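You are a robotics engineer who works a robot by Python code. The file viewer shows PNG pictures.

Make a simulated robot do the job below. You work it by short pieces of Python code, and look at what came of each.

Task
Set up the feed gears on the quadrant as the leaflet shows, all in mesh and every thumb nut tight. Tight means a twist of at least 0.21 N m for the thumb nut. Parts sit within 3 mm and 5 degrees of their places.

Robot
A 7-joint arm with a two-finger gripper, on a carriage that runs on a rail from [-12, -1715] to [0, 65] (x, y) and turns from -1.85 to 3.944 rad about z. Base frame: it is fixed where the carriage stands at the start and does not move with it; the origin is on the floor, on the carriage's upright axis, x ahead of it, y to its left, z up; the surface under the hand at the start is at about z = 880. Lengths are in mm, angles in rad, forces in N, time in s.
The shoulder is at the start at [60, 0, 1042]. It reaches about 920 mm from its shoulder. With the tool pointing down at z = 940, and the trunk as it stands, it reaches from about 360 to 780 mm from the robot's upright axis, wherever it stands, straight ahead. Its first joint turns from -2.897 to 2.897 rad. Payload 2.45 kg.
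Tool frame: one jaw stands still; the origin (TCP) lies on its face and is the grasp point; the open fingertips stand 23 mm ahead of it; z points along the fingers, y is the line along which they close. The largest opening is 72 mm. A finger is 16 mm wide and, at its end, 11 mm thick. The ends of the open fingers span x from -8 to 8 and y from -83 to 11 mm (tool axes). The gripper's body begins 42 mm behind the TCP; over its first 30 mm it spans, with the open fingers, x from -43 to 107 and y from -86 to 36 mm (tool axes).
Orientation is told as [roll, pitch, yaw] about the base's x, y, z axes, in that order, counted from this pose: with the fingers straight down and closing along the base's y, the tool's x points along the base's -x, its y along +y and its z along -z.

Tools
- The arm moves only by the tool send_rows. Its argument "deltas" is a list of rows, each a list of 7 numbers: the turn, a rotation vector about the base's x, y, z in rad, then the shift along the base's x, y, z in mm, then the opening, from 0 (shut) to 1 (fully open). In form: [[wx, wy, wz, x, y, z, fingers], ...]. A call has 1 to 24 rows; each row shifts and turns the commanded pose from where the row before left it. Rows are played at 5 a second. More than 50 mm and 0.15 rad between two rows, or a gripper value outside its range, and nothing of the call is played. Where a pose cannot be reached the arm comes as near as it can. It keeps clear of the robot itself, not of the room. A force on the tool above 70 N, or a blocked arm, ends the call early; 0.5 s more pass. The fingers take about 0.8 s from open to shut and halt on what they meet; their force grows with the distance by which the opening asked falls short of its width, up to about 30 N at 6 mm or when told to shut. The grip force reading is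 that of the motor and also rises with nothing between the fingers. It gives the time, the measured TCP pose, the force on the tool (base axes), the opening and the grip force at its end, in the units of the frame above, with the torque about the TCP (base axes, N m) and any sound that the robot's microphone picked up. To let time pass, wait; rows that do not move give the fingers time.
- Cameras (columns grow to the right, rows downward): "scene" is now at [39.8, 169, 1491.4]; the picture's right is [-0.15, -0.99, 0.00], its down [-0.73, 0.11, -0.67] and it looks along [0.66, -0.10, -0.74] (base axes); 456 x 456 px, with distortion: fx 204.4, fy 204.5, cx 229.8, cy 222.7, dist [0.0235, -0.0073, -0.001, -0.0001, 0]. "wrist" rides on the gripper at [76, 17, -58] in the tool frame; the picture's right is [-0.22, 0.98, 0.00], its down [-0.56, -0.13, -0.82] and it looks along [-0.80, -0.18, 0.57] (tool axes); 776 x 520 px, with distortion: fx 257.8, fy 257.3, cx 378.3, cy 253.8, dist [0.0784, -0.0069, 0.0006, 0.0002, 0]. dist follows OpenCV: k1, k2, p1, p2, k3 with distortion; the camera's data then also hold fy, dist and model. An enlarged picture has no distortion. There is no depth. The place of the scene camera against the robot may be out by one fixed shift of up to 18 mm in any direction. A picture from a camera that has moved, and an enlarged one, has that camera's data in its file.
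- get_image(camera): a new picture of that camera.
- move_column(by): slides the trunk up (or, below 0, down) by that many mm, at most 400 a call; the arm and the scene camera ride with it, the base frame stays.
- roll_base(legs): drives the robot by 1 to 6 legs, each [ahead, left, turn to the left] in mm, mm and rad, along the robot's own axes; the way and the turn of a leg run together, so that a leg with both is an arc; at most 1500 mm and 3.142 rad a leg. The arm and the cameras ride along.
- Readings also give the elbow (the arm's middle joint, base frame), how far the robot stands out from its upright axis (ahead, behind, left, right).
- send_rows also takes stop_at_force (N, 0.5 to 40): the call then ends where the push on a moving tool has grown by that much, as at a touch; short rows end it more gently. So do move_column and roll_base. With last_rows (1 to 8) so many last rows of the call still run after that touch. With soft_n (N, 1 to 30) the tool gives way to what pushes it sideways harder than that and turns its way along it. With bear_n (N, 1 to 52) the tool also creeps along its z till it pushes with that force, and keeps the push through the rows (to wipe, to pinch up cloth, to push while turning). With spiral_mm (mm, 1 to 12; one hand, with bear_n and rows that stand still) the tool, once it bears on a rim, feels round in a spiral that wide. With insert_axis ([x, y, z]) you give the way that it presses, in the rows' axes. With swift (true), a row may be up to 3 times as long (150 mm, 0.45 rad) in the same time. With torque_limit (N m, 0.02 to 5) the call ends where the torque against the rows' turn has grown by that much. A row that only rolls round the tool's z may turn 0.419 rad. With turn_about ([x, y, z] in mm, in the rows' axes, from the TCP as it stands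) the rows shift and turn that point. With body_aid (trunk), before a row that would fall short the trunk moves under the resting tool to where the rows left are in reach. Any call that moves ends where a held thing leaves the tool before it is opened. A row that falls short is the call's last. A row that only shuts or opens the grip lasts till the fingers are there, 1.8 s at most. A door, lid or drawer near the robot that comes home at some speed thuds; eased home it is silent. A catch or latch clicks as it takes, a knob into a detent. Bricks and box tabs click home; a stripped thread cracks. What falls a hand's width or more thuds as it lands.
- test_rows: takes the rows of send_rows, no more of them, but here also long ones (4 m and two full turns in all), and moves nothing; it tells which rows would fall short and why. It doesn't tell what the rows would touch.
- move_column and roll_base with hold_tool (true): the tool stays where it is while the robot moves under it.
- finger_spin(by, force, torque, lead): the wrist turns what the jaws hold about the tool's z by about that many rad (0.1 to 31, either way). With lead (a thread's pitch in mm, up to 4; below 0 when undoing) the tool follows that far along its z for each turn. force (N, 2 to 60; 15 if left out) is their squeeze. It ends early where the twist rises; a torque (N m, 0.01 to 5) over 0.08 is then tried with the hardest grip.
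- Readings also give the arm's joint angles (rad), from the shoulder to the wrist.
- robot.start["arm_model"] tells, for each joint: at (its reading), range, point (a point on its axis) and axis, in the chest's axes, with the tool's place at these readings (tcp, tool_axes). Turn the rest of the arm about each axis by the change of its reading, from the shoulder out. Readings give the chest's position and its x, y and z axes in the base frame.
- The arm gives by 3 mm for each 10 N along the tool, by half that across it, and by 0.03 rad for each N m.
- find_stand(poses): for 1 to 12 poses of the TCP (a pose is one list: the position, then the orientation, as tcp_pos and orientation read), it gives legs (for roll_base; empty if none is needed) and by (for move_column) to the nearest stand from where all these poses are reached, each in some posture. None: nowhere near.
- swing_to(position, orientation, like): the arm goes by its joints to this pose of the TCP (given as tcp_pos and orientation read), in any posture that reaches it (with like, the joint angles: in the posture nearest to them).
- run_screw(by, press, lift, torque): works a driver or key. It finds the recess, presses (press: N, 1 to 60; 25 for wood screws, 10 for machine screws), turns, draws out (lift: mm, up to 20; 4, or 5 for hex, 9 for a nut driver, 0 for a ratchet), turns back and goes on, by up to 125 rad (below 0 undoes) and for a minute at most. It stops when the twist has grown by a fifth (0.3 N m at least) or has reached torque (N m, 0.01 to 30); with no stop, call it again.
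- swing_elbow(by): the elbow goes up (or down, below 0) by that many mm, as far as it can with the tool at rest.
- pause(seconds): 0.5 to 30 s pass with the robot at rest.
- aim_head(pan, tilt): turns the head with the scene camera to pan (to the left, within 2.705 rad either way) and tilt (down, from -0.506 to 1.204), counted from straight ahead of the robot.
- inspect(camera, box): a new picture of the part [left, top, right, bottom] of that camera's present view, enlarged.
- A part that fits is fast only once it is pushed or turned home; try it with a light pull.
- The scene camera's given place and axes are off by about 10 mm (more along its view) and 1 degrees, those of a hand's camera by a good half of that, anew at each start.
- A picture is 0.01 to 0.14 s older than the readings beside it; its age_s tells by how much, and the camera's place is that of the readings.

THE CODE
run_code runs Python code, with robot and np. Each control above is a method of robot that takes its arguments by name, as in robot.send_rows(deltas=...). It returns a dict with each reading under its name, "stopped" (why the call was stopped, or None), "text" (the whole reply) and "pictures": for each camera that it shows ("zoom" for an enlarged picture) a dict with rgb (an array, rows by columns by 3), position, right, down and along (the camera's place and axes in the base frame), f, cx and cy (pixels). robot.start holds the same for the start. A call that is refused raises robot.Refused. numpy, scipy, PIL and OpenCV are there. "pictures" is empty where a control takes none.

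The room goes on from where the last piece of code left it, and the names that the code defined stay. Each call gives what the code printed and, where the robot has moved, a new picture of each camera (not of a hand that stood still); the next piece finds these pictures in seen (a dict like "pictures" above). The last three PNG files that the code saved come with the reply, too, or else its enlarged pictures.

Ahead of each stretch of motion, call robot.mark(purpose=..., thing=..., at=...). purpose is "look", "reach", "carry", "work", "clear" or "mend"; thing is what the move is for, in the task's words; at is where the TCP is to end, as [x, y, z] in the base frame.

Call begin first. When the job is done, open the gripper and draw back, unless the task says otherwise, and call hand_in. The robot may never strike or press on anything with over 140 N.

Request:
begin()

```text
The code runs in /workdir/runs/start0.
clock: 0.0
tcp_pos: [499.9, 41.3, 1261.1]
orientation: [0.001, 0.0, 0.0]
contact_force: [0.0, 0.1, 0.6]
ft_torque: [-0.02, -0.05, 0.03]
opening: 71.9
grasp_force: 0.1
joint angles: [-0.086, 0.192, 0.009, 1.468, -0.559, 1.787, -0.463]
elbow: [173.3, 8.6, 1431.4]
trunk travel left (down, up): [-525.0, 65.0]
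robot x, y, heading: [2.4, 0.5, 0.001]
stands out: [559.0, 228.0, 276.0, 1925.0]
chest position: [1.0, -0.9, 1041.0]
chest axes: [[1.0, 0.0, 0.0], [0.0, 1.0, 0.0], [0.0, 0.0, 1.0]]
head pan, tilt: [-0.155, 0.836]
at 0 s; pictures: scene, wrist
```

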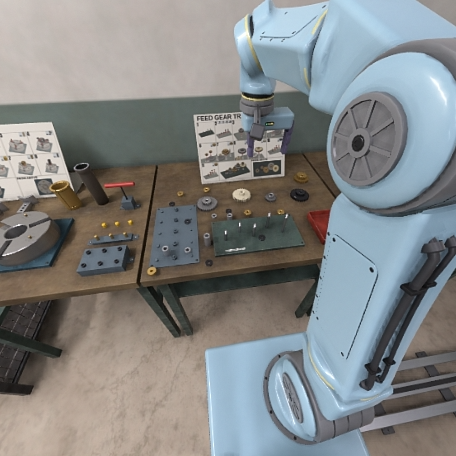

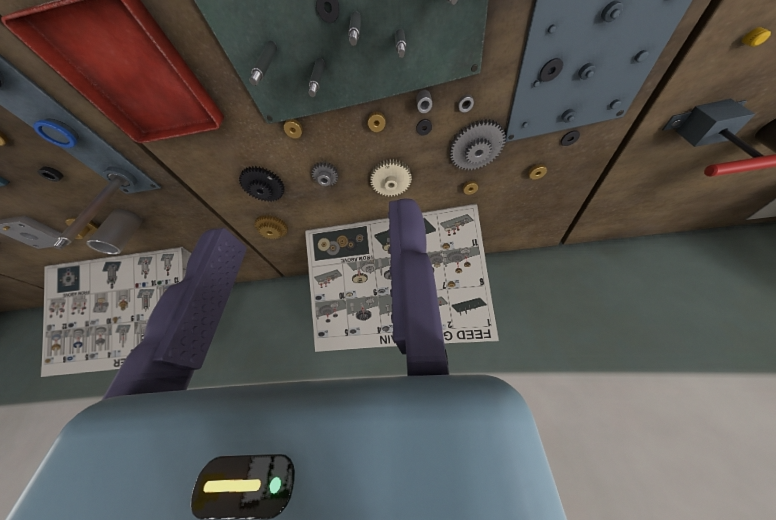

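```python
import numpy as np, cv2
from PIL import Image
print(robot.start.keys())
print(robot.start['text'] if 'text' in robot.start else '')
print(robot.start['arm_model'])
for k,v in robot.start['pictures'].items():
    print(k,{a:b for a,b in v.items() if a!='rgb'})
r=robot.inspect(camera='scene',box=[188,105,296,190])
print(r['text']); print(r['pictures']['zoom']['rgb'].shape)
r=robot.inspect(camera='wrist',box=[295,195,505,360])
print(r['text']); print(r['pictures']['zoom']['rgb'].shape)
r=robot.inspect(camera='scene',box=[140,165,320,290])
```

```text
dict_keys(['stopped', 'text', 'clock', 'tcp_pos', 'orientation', 'contact_force', 'ft_torque', 'opening', 'grasp_force', 'joint angles', 'elbow', 'trunk travel left (down, up)', 'robot x, y, heading', 'stands out', 'chest position', 'chest axes', 'head pan, tilt', 'pictures', 'arm_model'])
clock: 0.0
tcp_pos: [499.9, 41.3, 1261.1]
orientation: [0.001, 0.0, 0.0]
contact_force: [0.0, 0.1, 0.6]
ft_torque: [-0.02, -0.05, 0.03]
opening: 71.9
grasp_force: 0.1
joint angles: [-0.086, 0.192, 0.009, 1.468, -0.559, 1.787, -0.463]
elbow: [173.3, 8.6, 1431.4]
trunk travel left (down, up): [-525.0, 65.0]
robot x, y, heading: [2.4, 0.5, 0.001]
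stands out: [559.0, 228.0, 276.0, 1925.0]
chest position: [1.0, -0.9, 1041.0]
chest axes: [[1.0, 0.0, 0.0], [0.0, 1.0, 0.0], [0.0, 0.0, 1.0]]
head pan, tilt: [-0.155, 0.836]
{'at': [-0.08587, 0.19164, 0.00855, 1.46835, -0.55781, 1.78704, -0.46164], 'range': [[-2.86234, 2.86234], [-1.46608, 2.05949], [-2.56563, 2.56563], [0.03491, 2.56563], [-2.86234, 2.86234], [-2.86234, 2.86234], [-3.00197, 3.00197]], 'point': [[60.0, 0.0, -168.4], [60.0, 0.0, 0.0], [83.1, 2.0, 119.5], [174.4, 10.2, 391.2], [280.7, 20.2, 420.1], [499.2, 40.8, 400.4], [499.2, 40.9, 330.4]], 'axis': [[0.0, 0.0, -1.0], [-0.0857, 0.9963, 0.0], [0.1897, 0.0163, 0.9817], [-0.094, 0.9956, 0.0016], [0.9916, 0.0938, -0.089], [0.3862, 0.7752, -0.4999], [0.0002, 0.0002, -1.0]], 'slides': [False, False, False, False, False, False, False], 'tcp': [499.2, 40.9, 218.8], 'tool_axes': [[-1.0, 0.0004, -0.0002], [0.0004, 1.0, 0.0002], [0.0002, 0.0002, -1.0]]}
scene {'position': array([  39.8,  169. , 1491.4]), 'right': array([-0.1542, -0.988 ,  0.    ]), 'down': array([-0.7337,  0.1145, -0.6698]), 'along': array([ 0.6618, -0.1033, -0.7425]), 'f': 204.4, 'cx': 229.8, 'cy': 222.7, 'fy': 204.5, 'dist': array([ 0.0235, -0.0073, -0.001 , -0.0001,  0.    ]), 'model': 'radial', 'age_s': 0.034}
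wrist {'position': array([ 423.7,   57.4, 1319.2]), 'right': array([ 0.2187,  0.9757, -0.001 ]), 'down': array([ 0.5615, -0.1251,  0.818 ]), 'along': array([ 0.798 , -0.1795, -0.5752]), 'f': 257.8, 'cx': 378.3, 'cy': 253.8, 'fy': 257.3, 'dist': array([ 0.0784, -0.0069,  0.0006,  0.0002,  0.    ]), 'model': 'radial', 'age_s': 0.033}
4.23 times; it has an f, cx and cy of its own
(456, 456, 3)
3.18 times; it has an f, cx and cy of its own
(519, 776, 3)
at 0 s; pictures: 002_zoom.png, 003_zoom.png, 004_zoom.png
```

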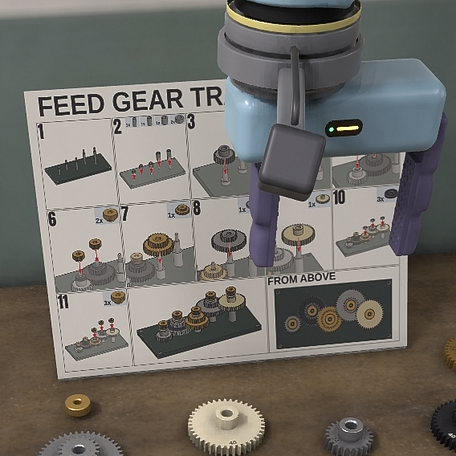

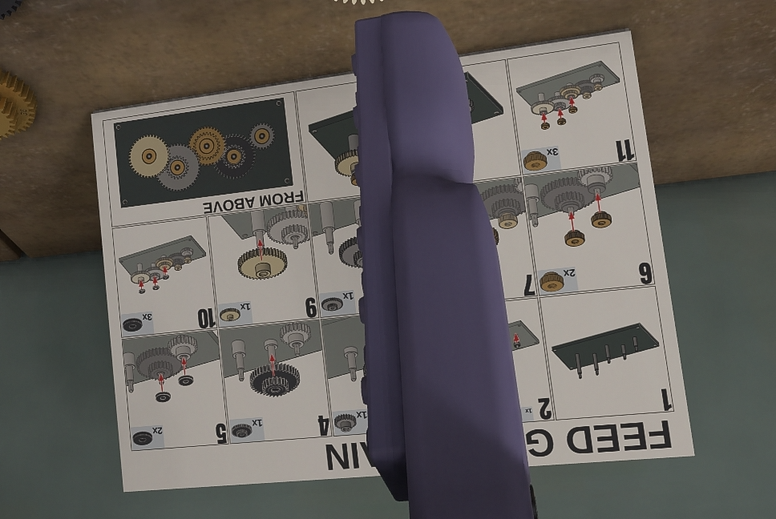

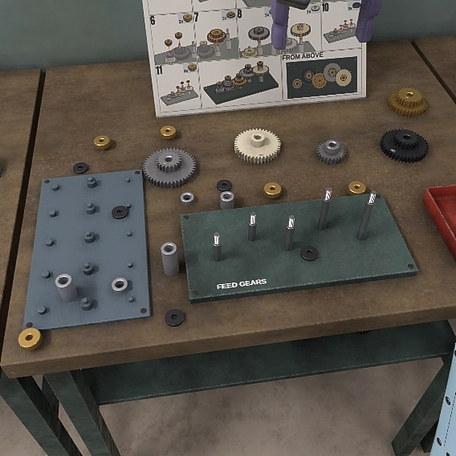

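```python
def zoom(cam,box,name,rot=False,scale=2):
    r=robot.inspect(camera=cam,box=box)
    p=r['pictures']['zoom']
    im=Image.fromarray(p['rgb'])
    if rot: im=im.rotate(180)
    if scale!=1: im=im.resize((int(im.width*scale),int(im.height*scale)),Image.LANCZOS)
    im.save(name)
    return p
p=zoom('scene',[192,112,268,188],'a.png')
p=zoom('scene',[218,112,294,188],'b.png')
p=zoom('wrist',[305,255,434,341],'c.png',rot=True,scale=1.6)
```

```text
at 0 s; pictures: a.png, b.png, c.png
```

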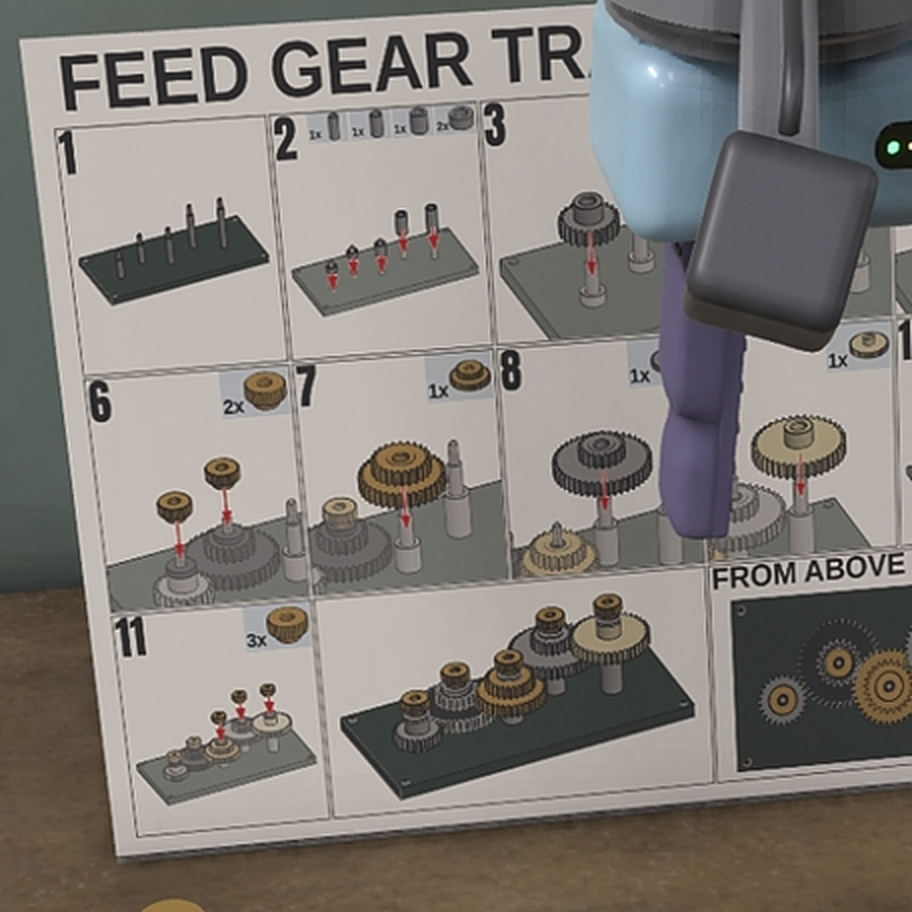

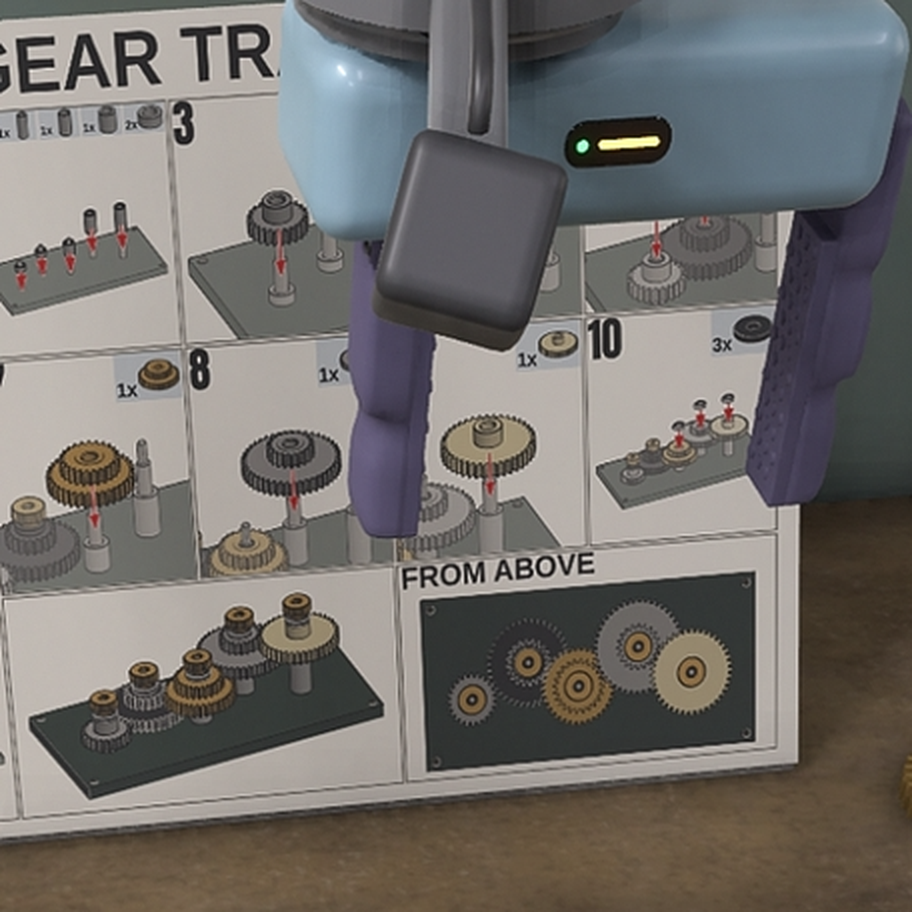

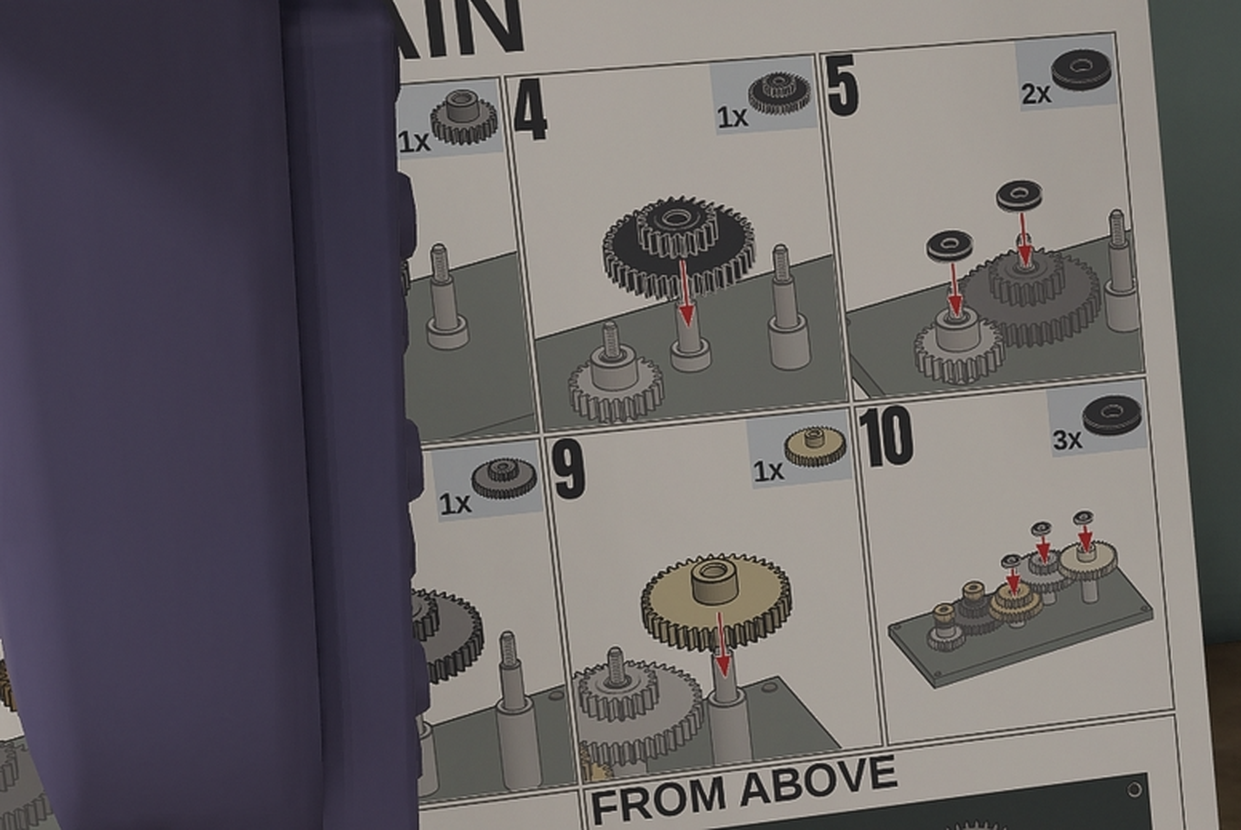

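```python
S={}
S['a']=zoom('scene',[143,208,219,284],'a.png')
S['b']=zoom('scene',[160,180,236,256],'b.png')
S['c']=zoom('scene',[205,185,281,261],'c.png')
```

```text
at 0 s; pictures: a.png, b.png, c.png
```

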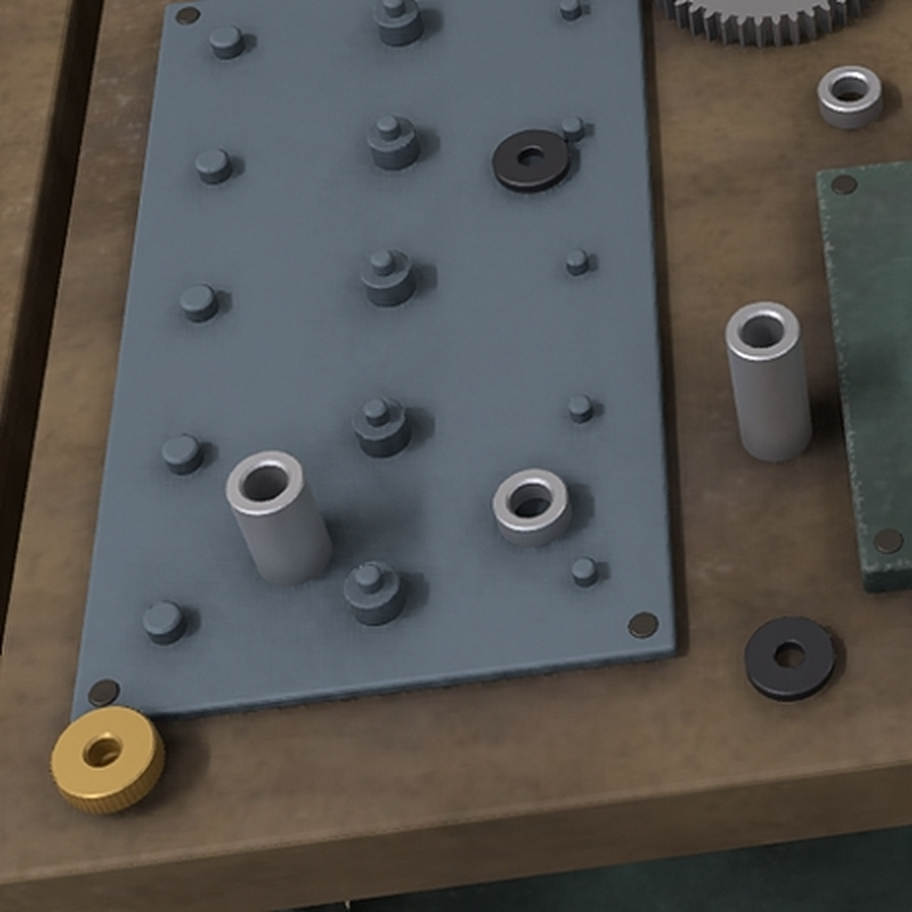

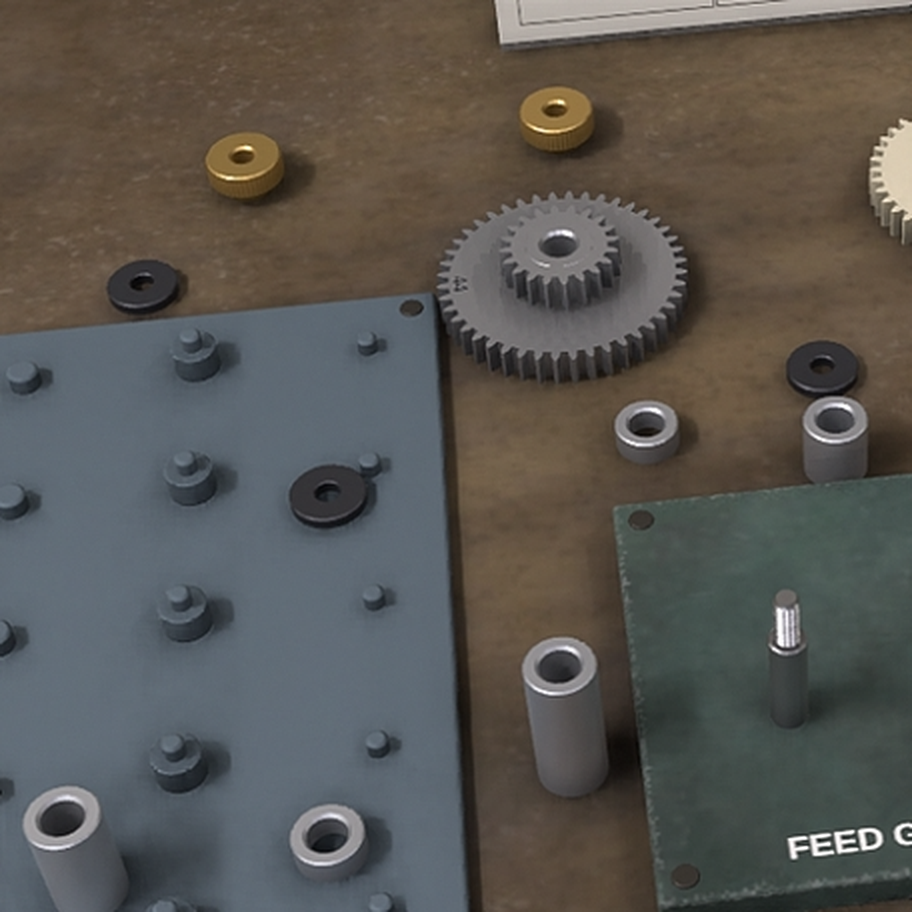

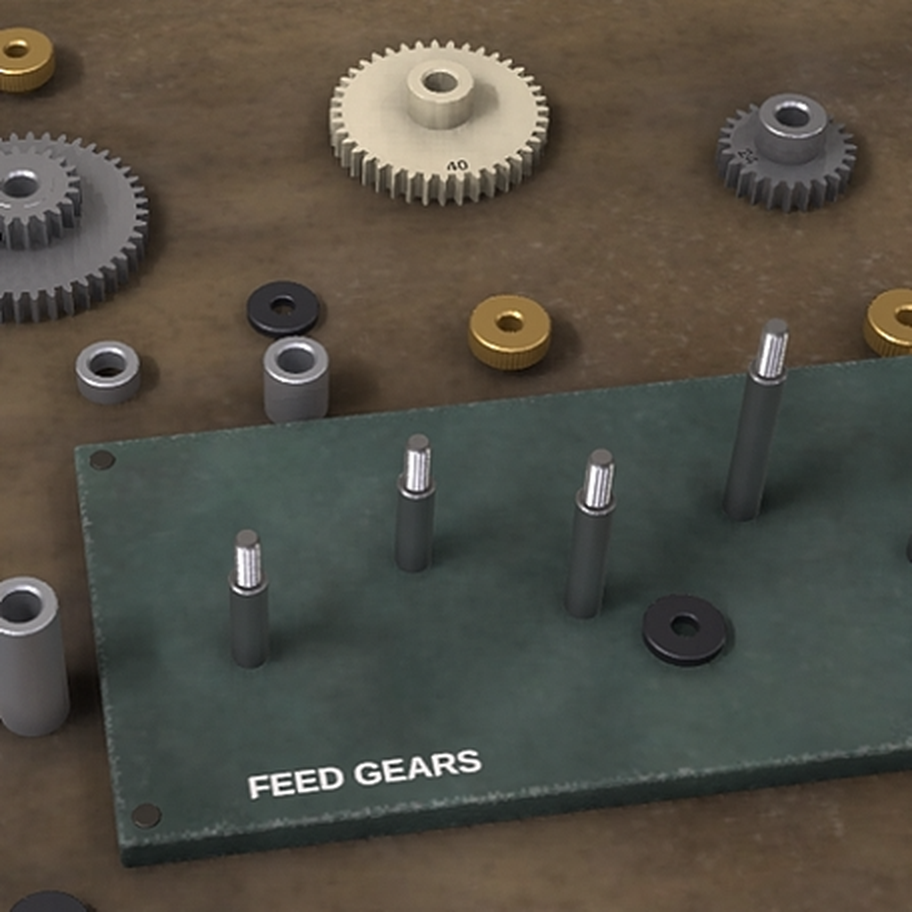

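```python
S['d']=zoom('scene',[245,172,321,248],'a.png')
W={}
W['a']=zoom('wrist',[230,0,420,127],'b.png',scale=1.6)
W['b']=zoom('wrist',[400,70,590,197],'c.png',scale=1.6)
```

```text
at 0 s; pictures: a.png, b.png, c.png
```

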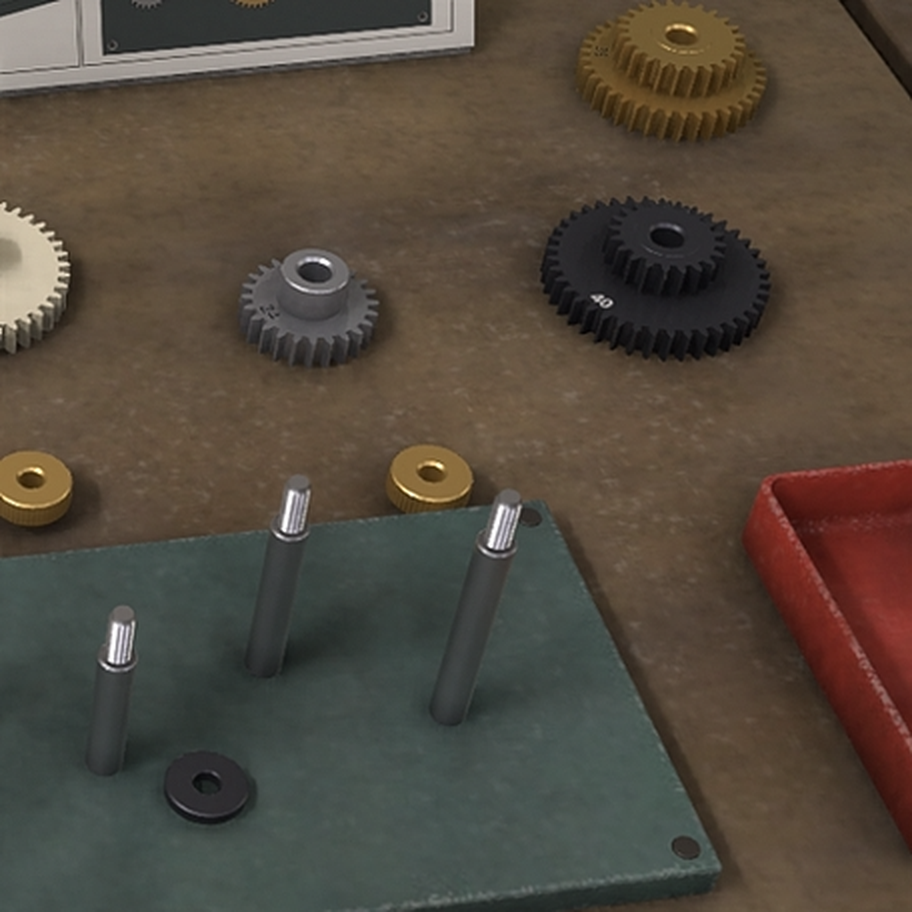

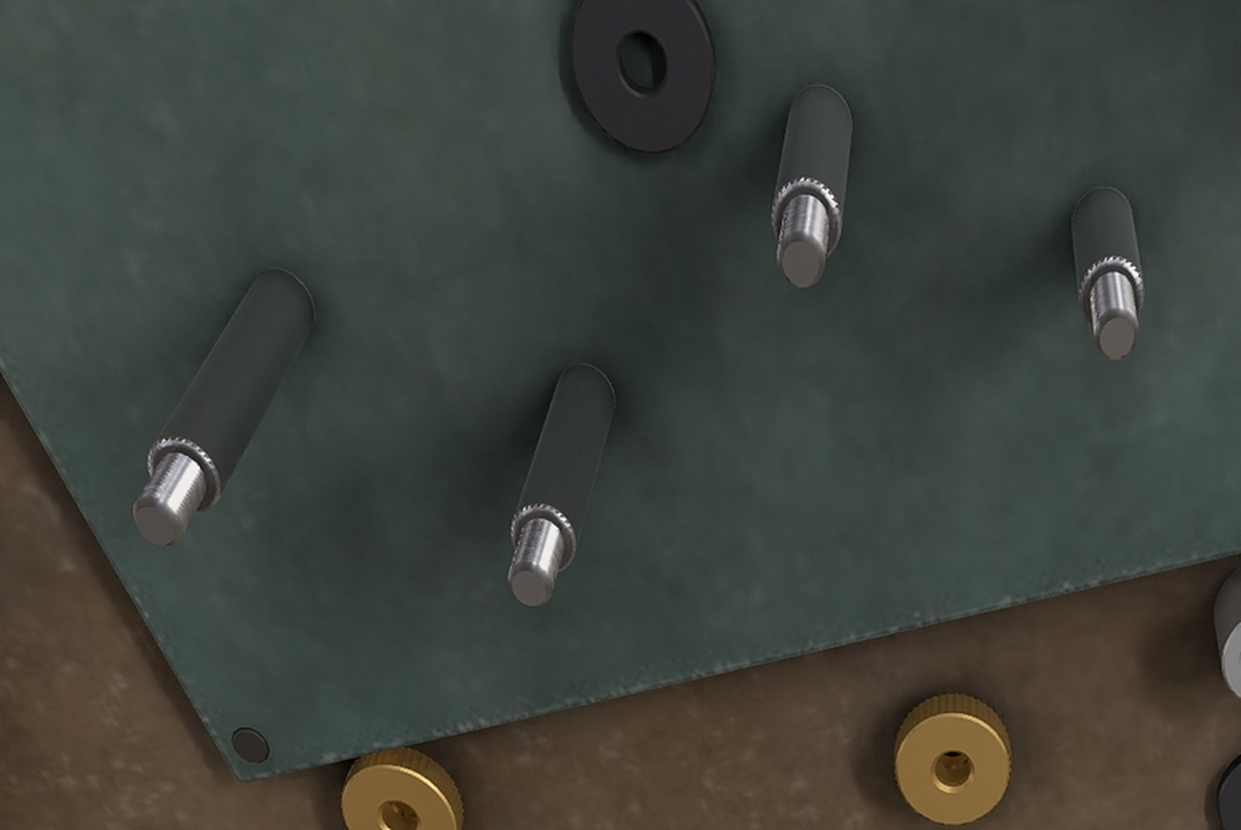

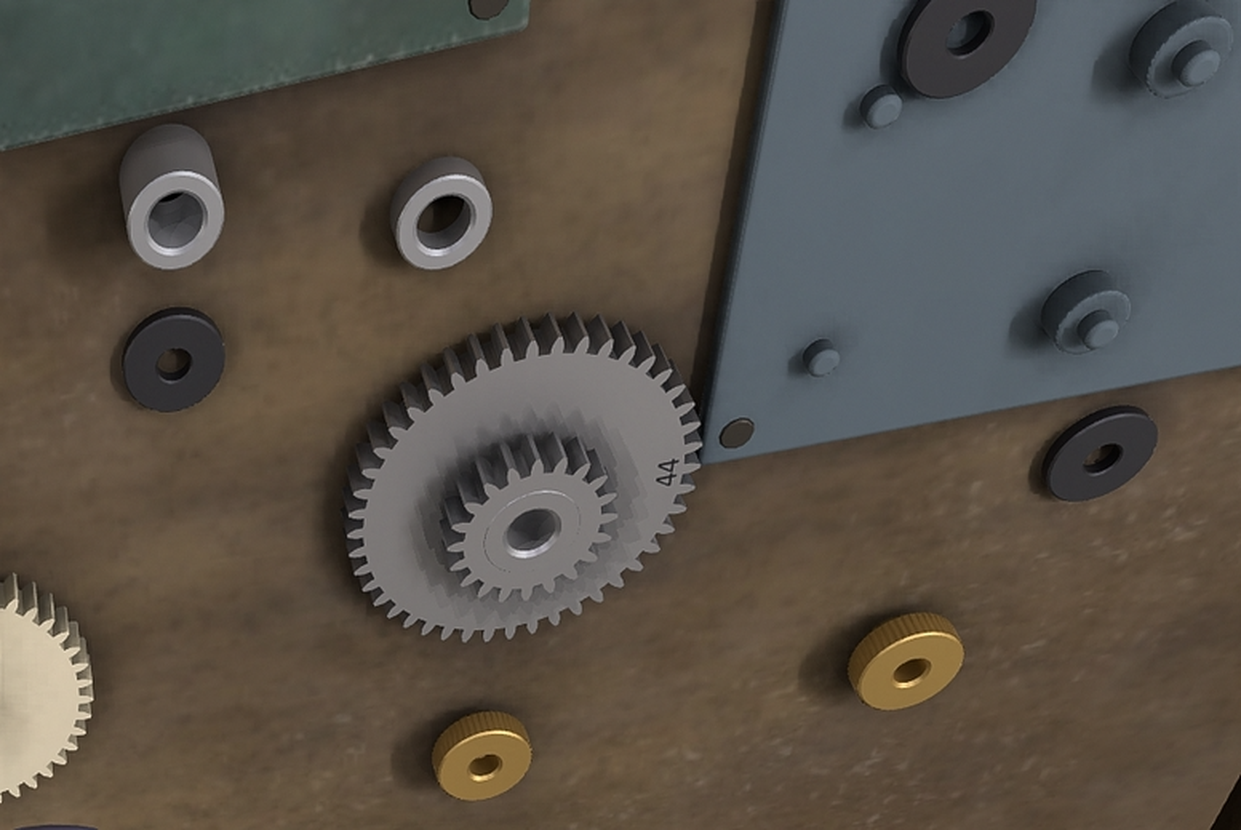

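```python
def ray(p,u,v):
    fy=p.get('fy',p['f'])
    if p.get('dist') is not None and np.any(p.get('dist')):
        K=np.array([[p['f'],0,p['cx']],[0,fy,p['cy']],[0,0,1]])
        x,y=cv2.undistortPoints(np.array([[[u,v]]],float),K,np.array(p['dist']))[0,0]
    else:
        x=(u-p['cx'])/p['f'];y=(v-p['cy'])/fy
    d=x*np.array(p['right'])+y*np.array(p['down'])+np.array(p['along'])
    return np.array(p['position']),d/np.linalg.norm(d)
def onz(p,u,v,z):
    o,d=ray(p,u,v);return o+d*(z-o[2])/d[2]
def tri(rs):
    A=np.zeros((3,3));b=np.zeros(3)
    for o,d in rs:
        M=np.eye(3)-np.outer(d,d);A+=M;b+=M@o
    x=np.linalg.solve(A,b)
    return x,[np.linalg.norm((np.eye(3)-np.outer(d,d))@(x-o)) for o,d in rs]
def sc(u,v,s): return ((u+.5)/s-.5,(v+.5)/s-.5)
np.set_printoptions(precision=2,suppress=True,linewidth=150)
print({k:v for k,v in S['c'].items() if k!='rgb'})
print({k:v for k,v in W['a'].items() if k!='rgb'})
pairs={
'st2':(('c',418,441),('a',1117,338)),
'st3':(('c',601,457),('a',802,262)),
'st4':(('c',775,326),('a',530,586)),
'st5':(('d',508,497),('a',157,521)),
'w_plate':(('c',684,626),('a',642,64)),
'nutA':(('c',509,322),('a',952,769)),
'screwTR':(('d',530,517),('a',250,745)),
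'spM':(('b',835,416),('b',175,220)),
'spS1':(('b',646,423),('b',443,221)),
'w_back':(('b',822,364),('b',174,364)),
'grey':(('b',558,243),('b',534,532)),
'nutB':(('b',555,109),('b',485,767)),
'nutC':(('b',242,155),('b',910,672)),
'w_left':(('b',142,282),('b',1102,457)),
'bluescrew':(('b',411,308),('b',736,433)),
'w_blue':(('b',327,491),('b',968,32)),
}
for k,(a,b) in pairs.items():
    x,e=tri([ray(S[a[0]],*sc(a[1],a[2],2)),ray(W[b[0]],*sc(b[1],b[2],1.6))])
    print(k,x,np.array(e))
```

```text
{'position': array([  39.8,  169. , 1491.4]), 'right': array([-0.15, -0.99,  0.  ]), 'down': array([-0.73,  0.11, -0.67]), 'along': array([ 0.66, -0.1 , -0.74]), 'f': 1227.2, 'cx': 148.9, 'cy': 225.9, 'age_s': 0.034}
{'position': array([ 423.7,   57.4, 1319.2]), 'right': array([ 0.22,  0.98, -0.  ]), 'down': array([ 0.56, -0.13,  0.82]), 'along': array([ 0.8 , -0.18, -0.58]), 'f': 1089.4, 'cx': 603.1, 'cy': 1023.9, 'age_s': 0.033}
st2 [559.89  53.05 908.76] [4.22 4.22]
st3 [531.98  -1.05 921.22] [2.43 2.43]
st4 [571.02 -69.57 929.67] [0.28 0.28]
st5 [ 537.   -126.59  948.77] [1.74 1.74]
w_plate [511.83 -31.4  854.96] [1.39 1.39]
nutA [673.62  -6.43 840.94] [3.47 3.47]
screwTR [ 626.99 -190.64  838.05] [1.4 1.4]
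spM [650.32  79.71 861.83] [5.48 5.48]
spS1 [669.01 147.15 852.09] [6.82 6.82]
w_back [701.32  77.25 838.63] [6.05 6.05]
grey [749.84 171.3  874.01] [8.21 8.21]
nutB [844.62 165.71 863.88] [8.82 8.82]
nutC [823.02 288.64 874.46] [9. 9.]
w_left [765.58 327.68 864.11] [8.77 8.77]
bluescrew [741.87 228.89 856.79] [8.4 8.4]
w_blue [643.72 260.8  864.27] [7.87 7.87]
at 0 s; pictures: none, as the robot has not moved
```

```python
from scipy.spatial.transform import Rotation as Rot
R0=np.diag([-1.,1,-1])
def Rtool(o): return Rot.from_euler('xyz',o).as_matrix()@R0
def proj(p,X):
    X=np.atleast_2d(X)-np.array(p['position'])
    x=X@np.array(p['right']);y=X@np.array(p['down']);z=X@np.array(p['along'])
    x=x/z;y=y/z
    if p.get('dist') is not None:
        k1,k2,p1,p2,k3=p['dist'];r2=x*x+y*y;q=1+k1*r2+k2*r2**2+k3*r2**3
        x,y=x*q+2*p1*x*y+p2*(r2+2*x*x),y*q+p1*(r2+2*y*y)+2*p2*x*y
    return np.stack([p['f']*x+p['cx'],p.get('fy',p['f'])*y+p['cy']],1)
st=robot.start
Rt=Rtool(st['orientation']);T=np.array(st['tcp_pos'])
w=st['pictures']['wrist']
print(repr(st['tcp_pos']),repr(st['orientation']),w['right'].tolist(),w['position'].tolist())
print(Rt.T@(w['position']-T),Rt.T@w['right'],Rt.T@w['down'],Rt.T@w['along'])
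def drawpts(p,pts,name,scale=1.6):
    im=cv2.resize(p['rgb'],None,fx=scale,fy=scale,interpolation=cv2.INTER_CUBIC)
    im=np.clip(255*(im/255.)**0.7,0,255).astype(np.uint8)
    for u,v in proj(p,pts):
        cv2.circle(im,(int(round((u+.5)*scale-.5)),int(round((v+.5)*scale-.5))),3,(255,0,0),-1)
    Image.fromarray(im).save(name)
fp=np.array([[x,y,z] for x in(-8,8) for y in(0,11,-72,-83) for z in(23,0)])
W['f1']=robot.inspect(camera='wrist',box=[345,185,474,271])['pictures']['zoom']
W['f2']=robot.inspect(camera='wrist',box=[150,215,279,301])['pictures']['zoom']
drawpts(W['f1'],T+fp@Rt.T,'a.png');drawpts(W['f2'],T+fp@Rt.T,'b.png')
W['c']=zoom('wrist',[230,115,420,242],'c.png',scale=1.6)
```

```text
[499.9, 41.3, 1261.1] [0.001, 0.0, 0.0] [0.2187, 0.9757, -0.001] [423.7, 57.4, 1319.2]
[ 76.2   16.16 -58.08] [-0.22  0.98  0.  ] [-0.56 -0.12 -0.82] [-0.8  -0.18  0.58]
at 0 s; pictures: a.png, b.png, c.png
```

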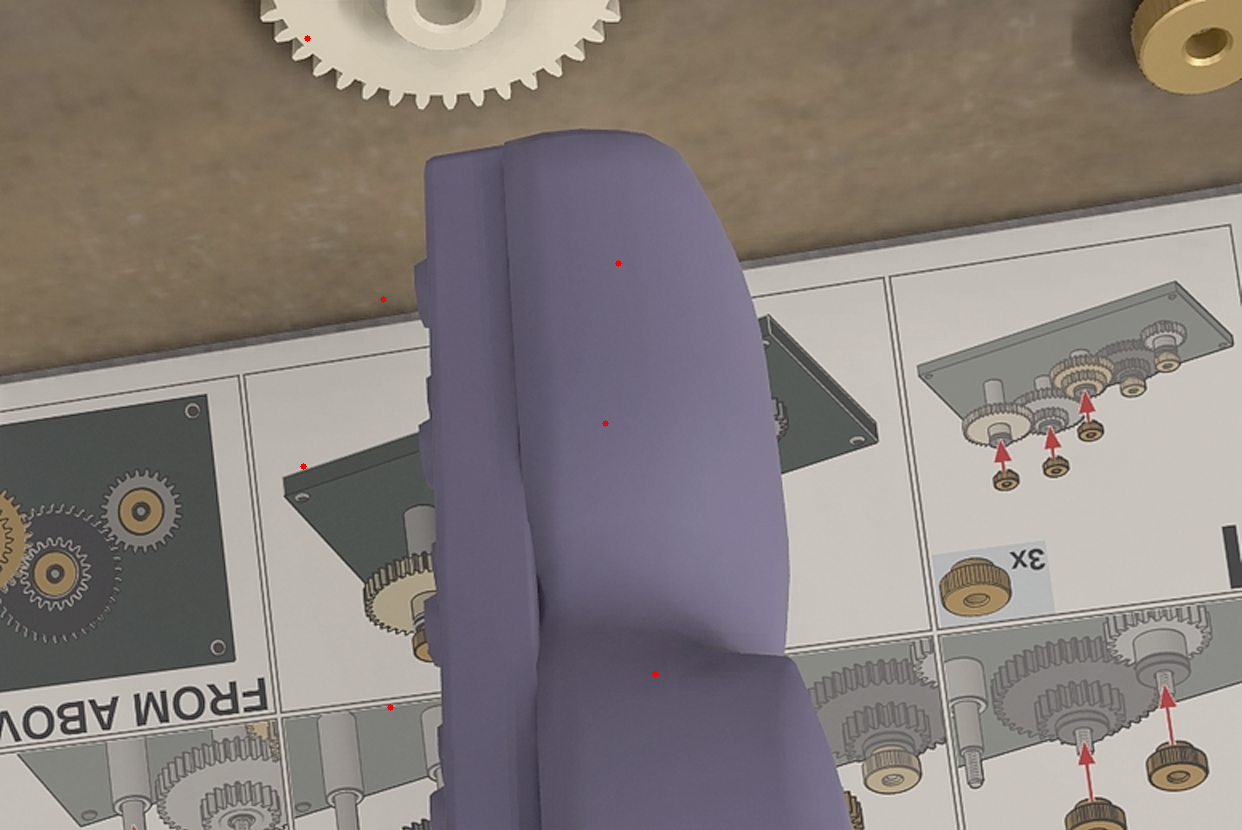

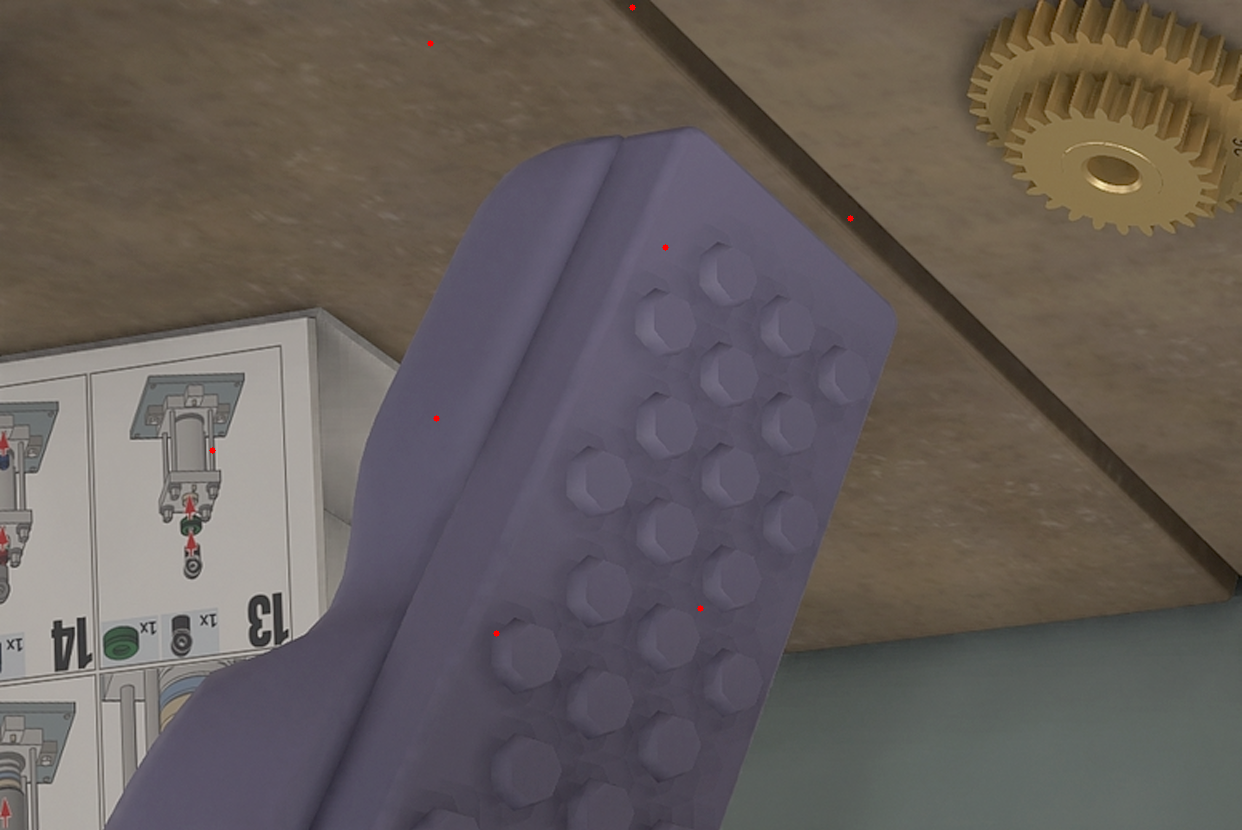

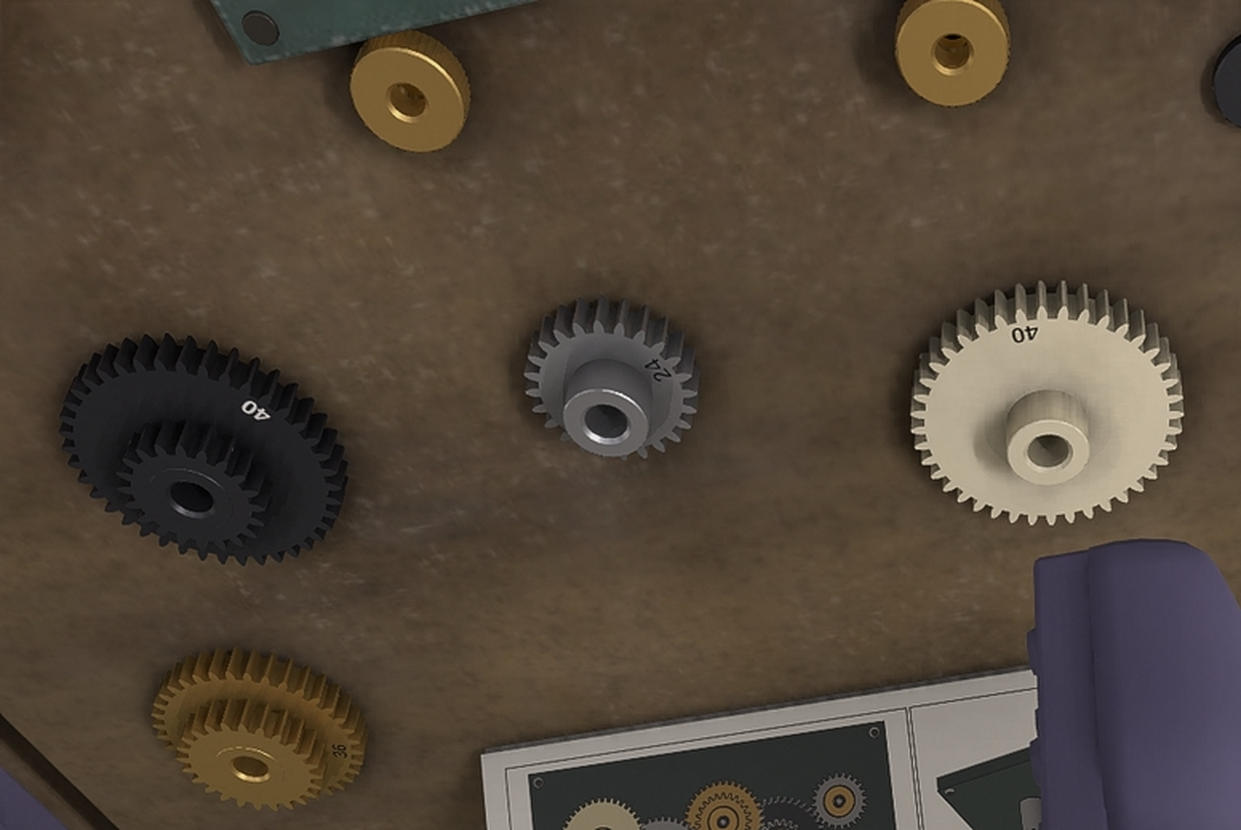

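```python
for z in (850,860,870,880,890):
    a=onz(W['c'],*sc(911,415,1.6),z);b=onz(W['c'],*sc(1184,415,1.6),z)
    a2=onz(S['c'],*sc(330,112,2),z);b2=onz(S['c'],*sc(549,112,2),z)
    print(z,np.linalg.norm(a-b),(a+b)/2,np.linalg.norm(a2-b2),(a2+b2)/2)
# stud bases in scene, plate z 880
for z in (870,880):
  for k,(u,v,s) in dict(st1=(250,655,'c'),st2=(413,560,'c'),st3=(583,605,'c'),st4=(742,509,'c'),st5=(448,713,'d')).items():
    print(z,k,onz(S[s],*sc(u,v,2),z))
for k,(u,v,s) in dict(S2=(532,515,'a'),L=(296,553,'a'),XL=(776,433,'a'),wfront=(790,660,'a'),nutfront=(110,775,'a'),S1=(648,442,'b'),M=(836,460,'b')).items():
    print(k,onz(S[s],*sc(u,v,2),865))
```

```text
850 92.11382244918195 [798.97   1.45 850.  ] 88.09325992402374 [784.89  -4.78 850.  ]
860 90.15061225205534 [790.97   2.64 860.  ] 86.71980716561994 [773.28  -2.07 860.  ]
870 88.18740205492873 [782.97   3.83 870.  ] 85.34635440721603 [761.66   0.64 870.  ]
880 86.22419185780204 [774.97   5.03 880.  ] 83.97290164881217 [750.04   3.34 880.  ]
890 84.26098166067541 [766.98   6.22 890.  ] 82.5994488904083 [738.43   6.05 890.  ]
870 st1 [510.43 111.05 870.  ]
870 st2 [540.85  52.71 870.  ]
870 st3 [513.88   1.97 870.  ]
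870 st4 [545.61 -59.94 870.  ]
870 st5 [ 516.21 -114.06  870.  ]
880 st1 [502.86 111.98 880.  ]
880 st2 [532.79  54.59 880.  ]
880 st3 [506.25   4.66 880.  ]
880 st4 [537.47 -56.26 880.  ]
880 st5 [ 508.54 -109.5   880.  ]
S2 [484.58 256.74 865.  ]
L [481.7  327.32 865.  ]
XL [503.89 180.56 865.  ]
wfront [421.85 183.29 865.  ]
nutfront [414.39 375.62 865.  ]
S1 [641.28 142.63 865.  ]
M [622.46  78.51 865.  ]
at 0 s; pictures: none, as the robot has not moved
```

```python
import pickle,time
LAST=dict(robot.start)
def brief(r):
    print('t',r['clock'],'pos',r['tcp_pos'],'ori',r['orientation'],'F',r['contact_force'],'T',r['ft_torque'],'open',r['opening'],'gf',r['grasp_force'],'stop',r['stopped'])
def upd(r,full=False):
    global LAST
    LAST=r
    if full: print(r['text'])
    else: brief(r)
    return r
def pos(): return np.array(LAST['tcp_pos'],float)
def ori(): return np.array(LAST['orientation'],float)
GRIP=1.0
def path_rows(pts,yaw=None,op=None,vmax=40.,wmax=0.13,rp=(0,0),rotspan=(0,1),opspan=(0,1),nmin=1,start=None,o0=None,ease=True):
    """smooth rows through waypoints (corners rounded), turning and opening on the way"""
    P=np.array([pos() if start is None else start]+[np.array(p,float) for p in pts])
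    seg=np.linalg.norm(np.diff(P,axis=0),axis=1);L=seg.sum();cs=np.r_[0,np.cumsum(seg)]
    o=ori() if o0 is None else np.array(o0,float)
    o1=o.copy() if yaw is None else np.array([rp[0],rp[1],yaw])
    g0=GRIP;g1=g0 if op is None else op/72.
    for n in range(nmin,200):
        t=np.arange(n+1)/n
        s=(0.45*t+0.55*(3*t**2-2*t**3)) if ease else t
        X=np.stack([np.interp(s*L,cs,P[:,i]) for i in range(3)],1) if L>1e-9 else np.repeat(P[:1],n+1,0)
        a=np.clip((s-rotspan[0])/(rotspan[1]-rotspan[0]),0,1)
        Rs=[Rot.from_euler('xyz',o+(o1-o)*k) for k in a]
        dw=np.array([(Rs[i+1]*Rs[i].inv()).as_rotvec() for i in range(n)])
        dX=np.diff(X,axis=0)
        if np.linalg.norm(dX,axis=1).max()<=vmax and np.linalg.norm(dw,axis=1).max()<=wmax: break
    b=np.clip((s[1:]-opspan[0])/(opspan[1]-opspan[0]),0,1)
    g=np.where(b>0,g1,g0) if abs(g1-g0)*72<12 else g0+(g1-g0)*b
    return np.c_[dw,dX,g]
def send(rows,full=False,**kw):
    global GRIP
    rows=np.array(rows,float)
    for i in range(0,len(rows),24):
        r=robot.send_rows(deltas=rows[i:i+24].tolist(),**kw)
        GRIP=float(rows[i:i+24][-1,6])
        upd(r,full)
        if r['stopped']: break
    return r
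def go(pts,full=False,kw={},**k):
    if np.ndim(pts)==1: pts=[pts]
    return send(path_rows(pts,**k),full,**kw)
V={}
def snap(name):
    p=robot.get_image(camera='wrist')['pictures']['wrist']
    V[name]=dict(full=p,tcp=pos(),ori=ori(),open=LAST['opening'],z={})
    return p
def tiles(name,w=194,h=130,rows=(0,1,2),cols=range(4)):
    out=[]
    for j in rows:
        for i in cols:
            out.append(robot.inspect(camera='wrist',box=[i*w,j*h,(i+1)*w,(j+1)*h])['pictures']['zoom'])
    V[name]['tiles']=out
snap('v0');tiles('v0')
SC={}
SC['t0']=[robot.inspect(camera='scene',box=[x,y,x+76,y+76])['pictures']['zoom'] for x in(135,190,245) for y in(165,212)]
robot.mark(purpose='reach',thing='longest spacer',at=[500,150,1100])
r=go([490,140,1100],yaw=0,op=44,full=True)
snap('v1');tiles('v1')
Image.fromarray(V['v1']['full']['rgb']).save('a.png')
```

```text
clock: 1.6
tcp_pos: [486.9, 140.6, 1099.6]
orientation: [-0.001, 0.003, 0.0]
contact_force: [-0.4, 0.2, 0.5]
ft_torque: [-0.02, -0.02, 0.0]
opening: 43.9
grasp_force: 0.1
joint angles: [-0.25, 0.3, 0.082, 1.826, -0.358, 1.201, 0.012]
elbow: [210.4, 42.2, 1420.1]
joints allow a turn about the tool's z of: [5.061, -3.491]
trunk travel left (down, up): [-525.0, 65.0]
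robot x, y, heading: [2.4, 0.5, 0.001]
stands out: [544.0, 228.0, 276.0, 1925.0]
chest position: [0.9, -0.9, 1041.0]
chest axes: [[1.0, 0.0, 0.0001], [0.0, 1.0, 0.0], [-0.0001, 0.0, 1.0]]
head pan, tilt: [-0.155, 0.836]
at 2 s; pictures: scene, wrist, a.png
```

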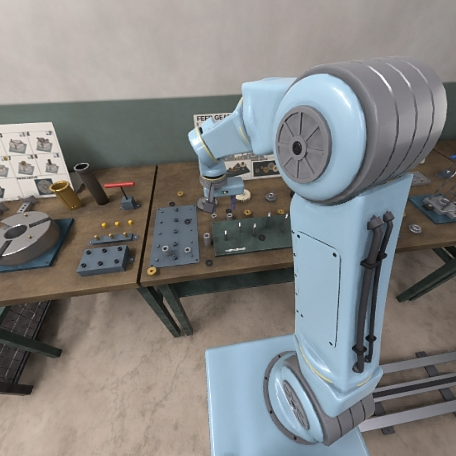

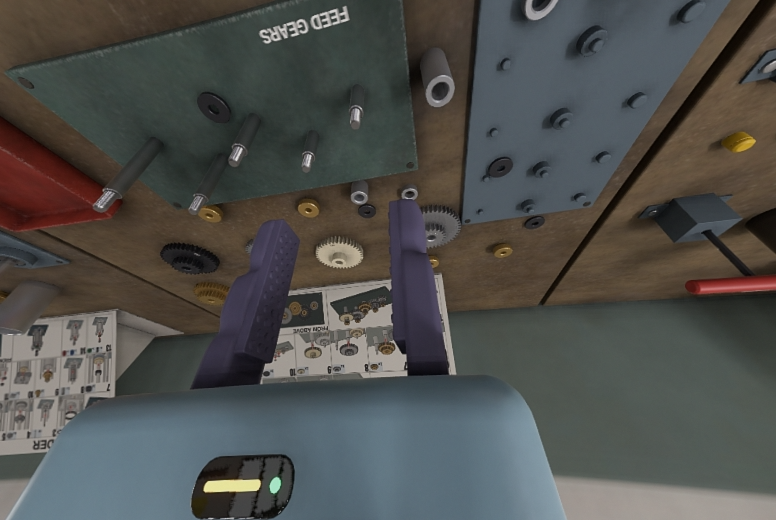

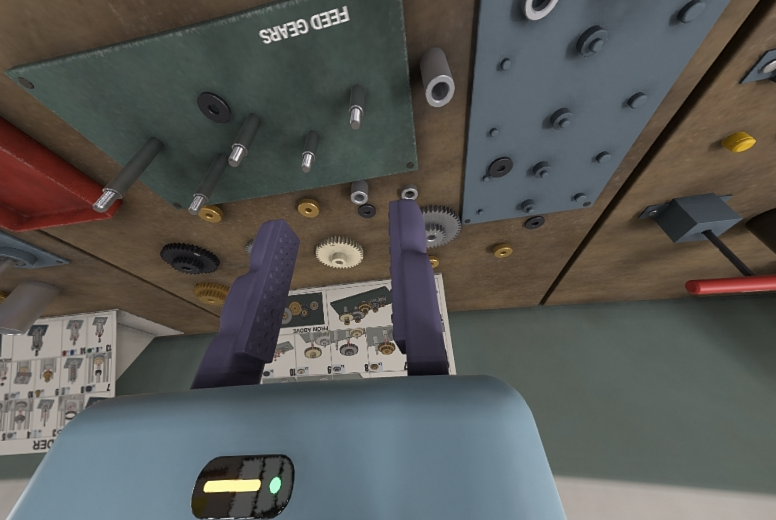

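```python
for n in V:
    p=V[n]['full'];Rt=Rtool(V[n]['ori'])
    print(n,p['position'],Rt.T@(p['position']-V[n]['tcp']),[ (Rt.T@p[k]).round(4).tolist() for k in('right','down','along')])
    for t in V[n]['tiles'][:4]: print('  ',t['position'],t['f'],t['cx'],t['cy'],t['rgb'].shape,t['right'].tolist())
print(seen['wrist']['position'])
# camera correction: rotvec(3) and shift(3), in the nominal camera's axes
CORR=np.zeros(6)
def campose(p,c=None):
    c=CORR if c is None else c
    R=np.stack([p['right'],p['down'],p['along']],1)
    u,_,vt=np.linalg.svd(R);R=u@vt
    return R@Rot.from_rotvec(c[:3]).as_matrix(),np.array(p['position'])+R@c[3:6]
def cor(p,c=None):
    R,t=campose(p,c);q=dict(p);q.update(right=R[:,0],down=R[:,1],along=R[:,2],position=t);return q
def ortho(tl,x0,x1,y0,y1,z,res,c=None):
    xs=np.arange(x1,x0,-res);ys=np.arange(y1,y0,-res)
    XX,YY=np.meshgrid(xs,ys,indexing='ij')
    X=np.stack([XX,YY,np.full_like(XX,z)],-1).reshape(-1,3)
    out=np.zeros(XX.shape+(3,),np.uint8);best=np.zeros(XX.shape)
    for t in tl:
        q=cor(t,c);uv=proj(q,X).reshape(XX.shape+(2,)).astype(np.float32)
        dz=((X-q['position'])@q['along']).reshape(XX.shape)
        h,w=t['rgb'].shape[:2]
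        m=np.minimum(np.minimum(uv[...,0],w-1-uv[...,0]),np.minimum(uv[...,1],h-1-uv[...,1]))*(dz>0)
        im=cv2.remap(t['rgb'],uv[...,0],uv[...,1],cv2.INTER_LINEAR)
        k=m>best;out[k]=im[k];best[k]=m[k]
    return out,xs,ys
o0,xs,ys=ortho(V['v0']['tiles'],430,900,-300,400,878,0.6)
o1,xs,ys=ortho(V['v1']['tiles'],430,900,-300,400,878,0.6)
Image.fromarray(o0).save('a.png');Image.fromarray(o1).save('b.png')
```

```text
v0 [ 423.7   57.4 1319.2] [ 76.2   16.16 -58.08] [[-0.2187, 0.9757, 0.002], [-0.5615, -0.1243, -0.8181], [-0.798, -0.1801, 0.575]]
   [ 423.7   57.4 1319.2] 1084.2 1453.3 985.0 (519, 776, 3) [0.2187, 0.9757, -0.001]
   [ 423.7   57.4 1319.2] 1080.3 736.1 1009.7 (519, 776, 3) [0.2187, 0.9757, -0.001]
   [ 423.7   57.4 1319.2] 1088.5 -38.6 1013.8 (519, 776, 3) [0.2187, 0.9757, -0.001]
   [ 423.7   57.4 1319.2] 1087.5 -746.8 983.2 (519, 776, 3) [0.2187, 0.9757, -0.001]
v1 [ 413.   157.3 1160.2] [ 74.08  16.64 -60.39] [[-0.2169, 0.9762, -0.0017], [-0.5596, -0.1258, -0.8192], [-0.7997, -0.1767, 0.5738]]
   [ 413.   157.3 1160.2] 1084.2 1453.3 985.0 (519, 776, 3) [0.2169, 0.9762, 0.0001]
   [ 413.   157.3 1160.2] 1080.3 736.1 1009.7 (519, 776, 3) [0.2169, 0.9762, 0.0001]
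   [ 413.   157.3 1160.2] 1088.5 -38.6 1013.8 (519, 776, 3) [0.2169, 0.9762, 0.0001]
   [ 413.   157.3 1160.2] 1087.5 -746.8 983.2 (519, 776, 3) [0.2169, 0.9762, 0.0001]
[ 413.   157.3 1160.2]
at 2 s; pictures: a.png, b.png
```

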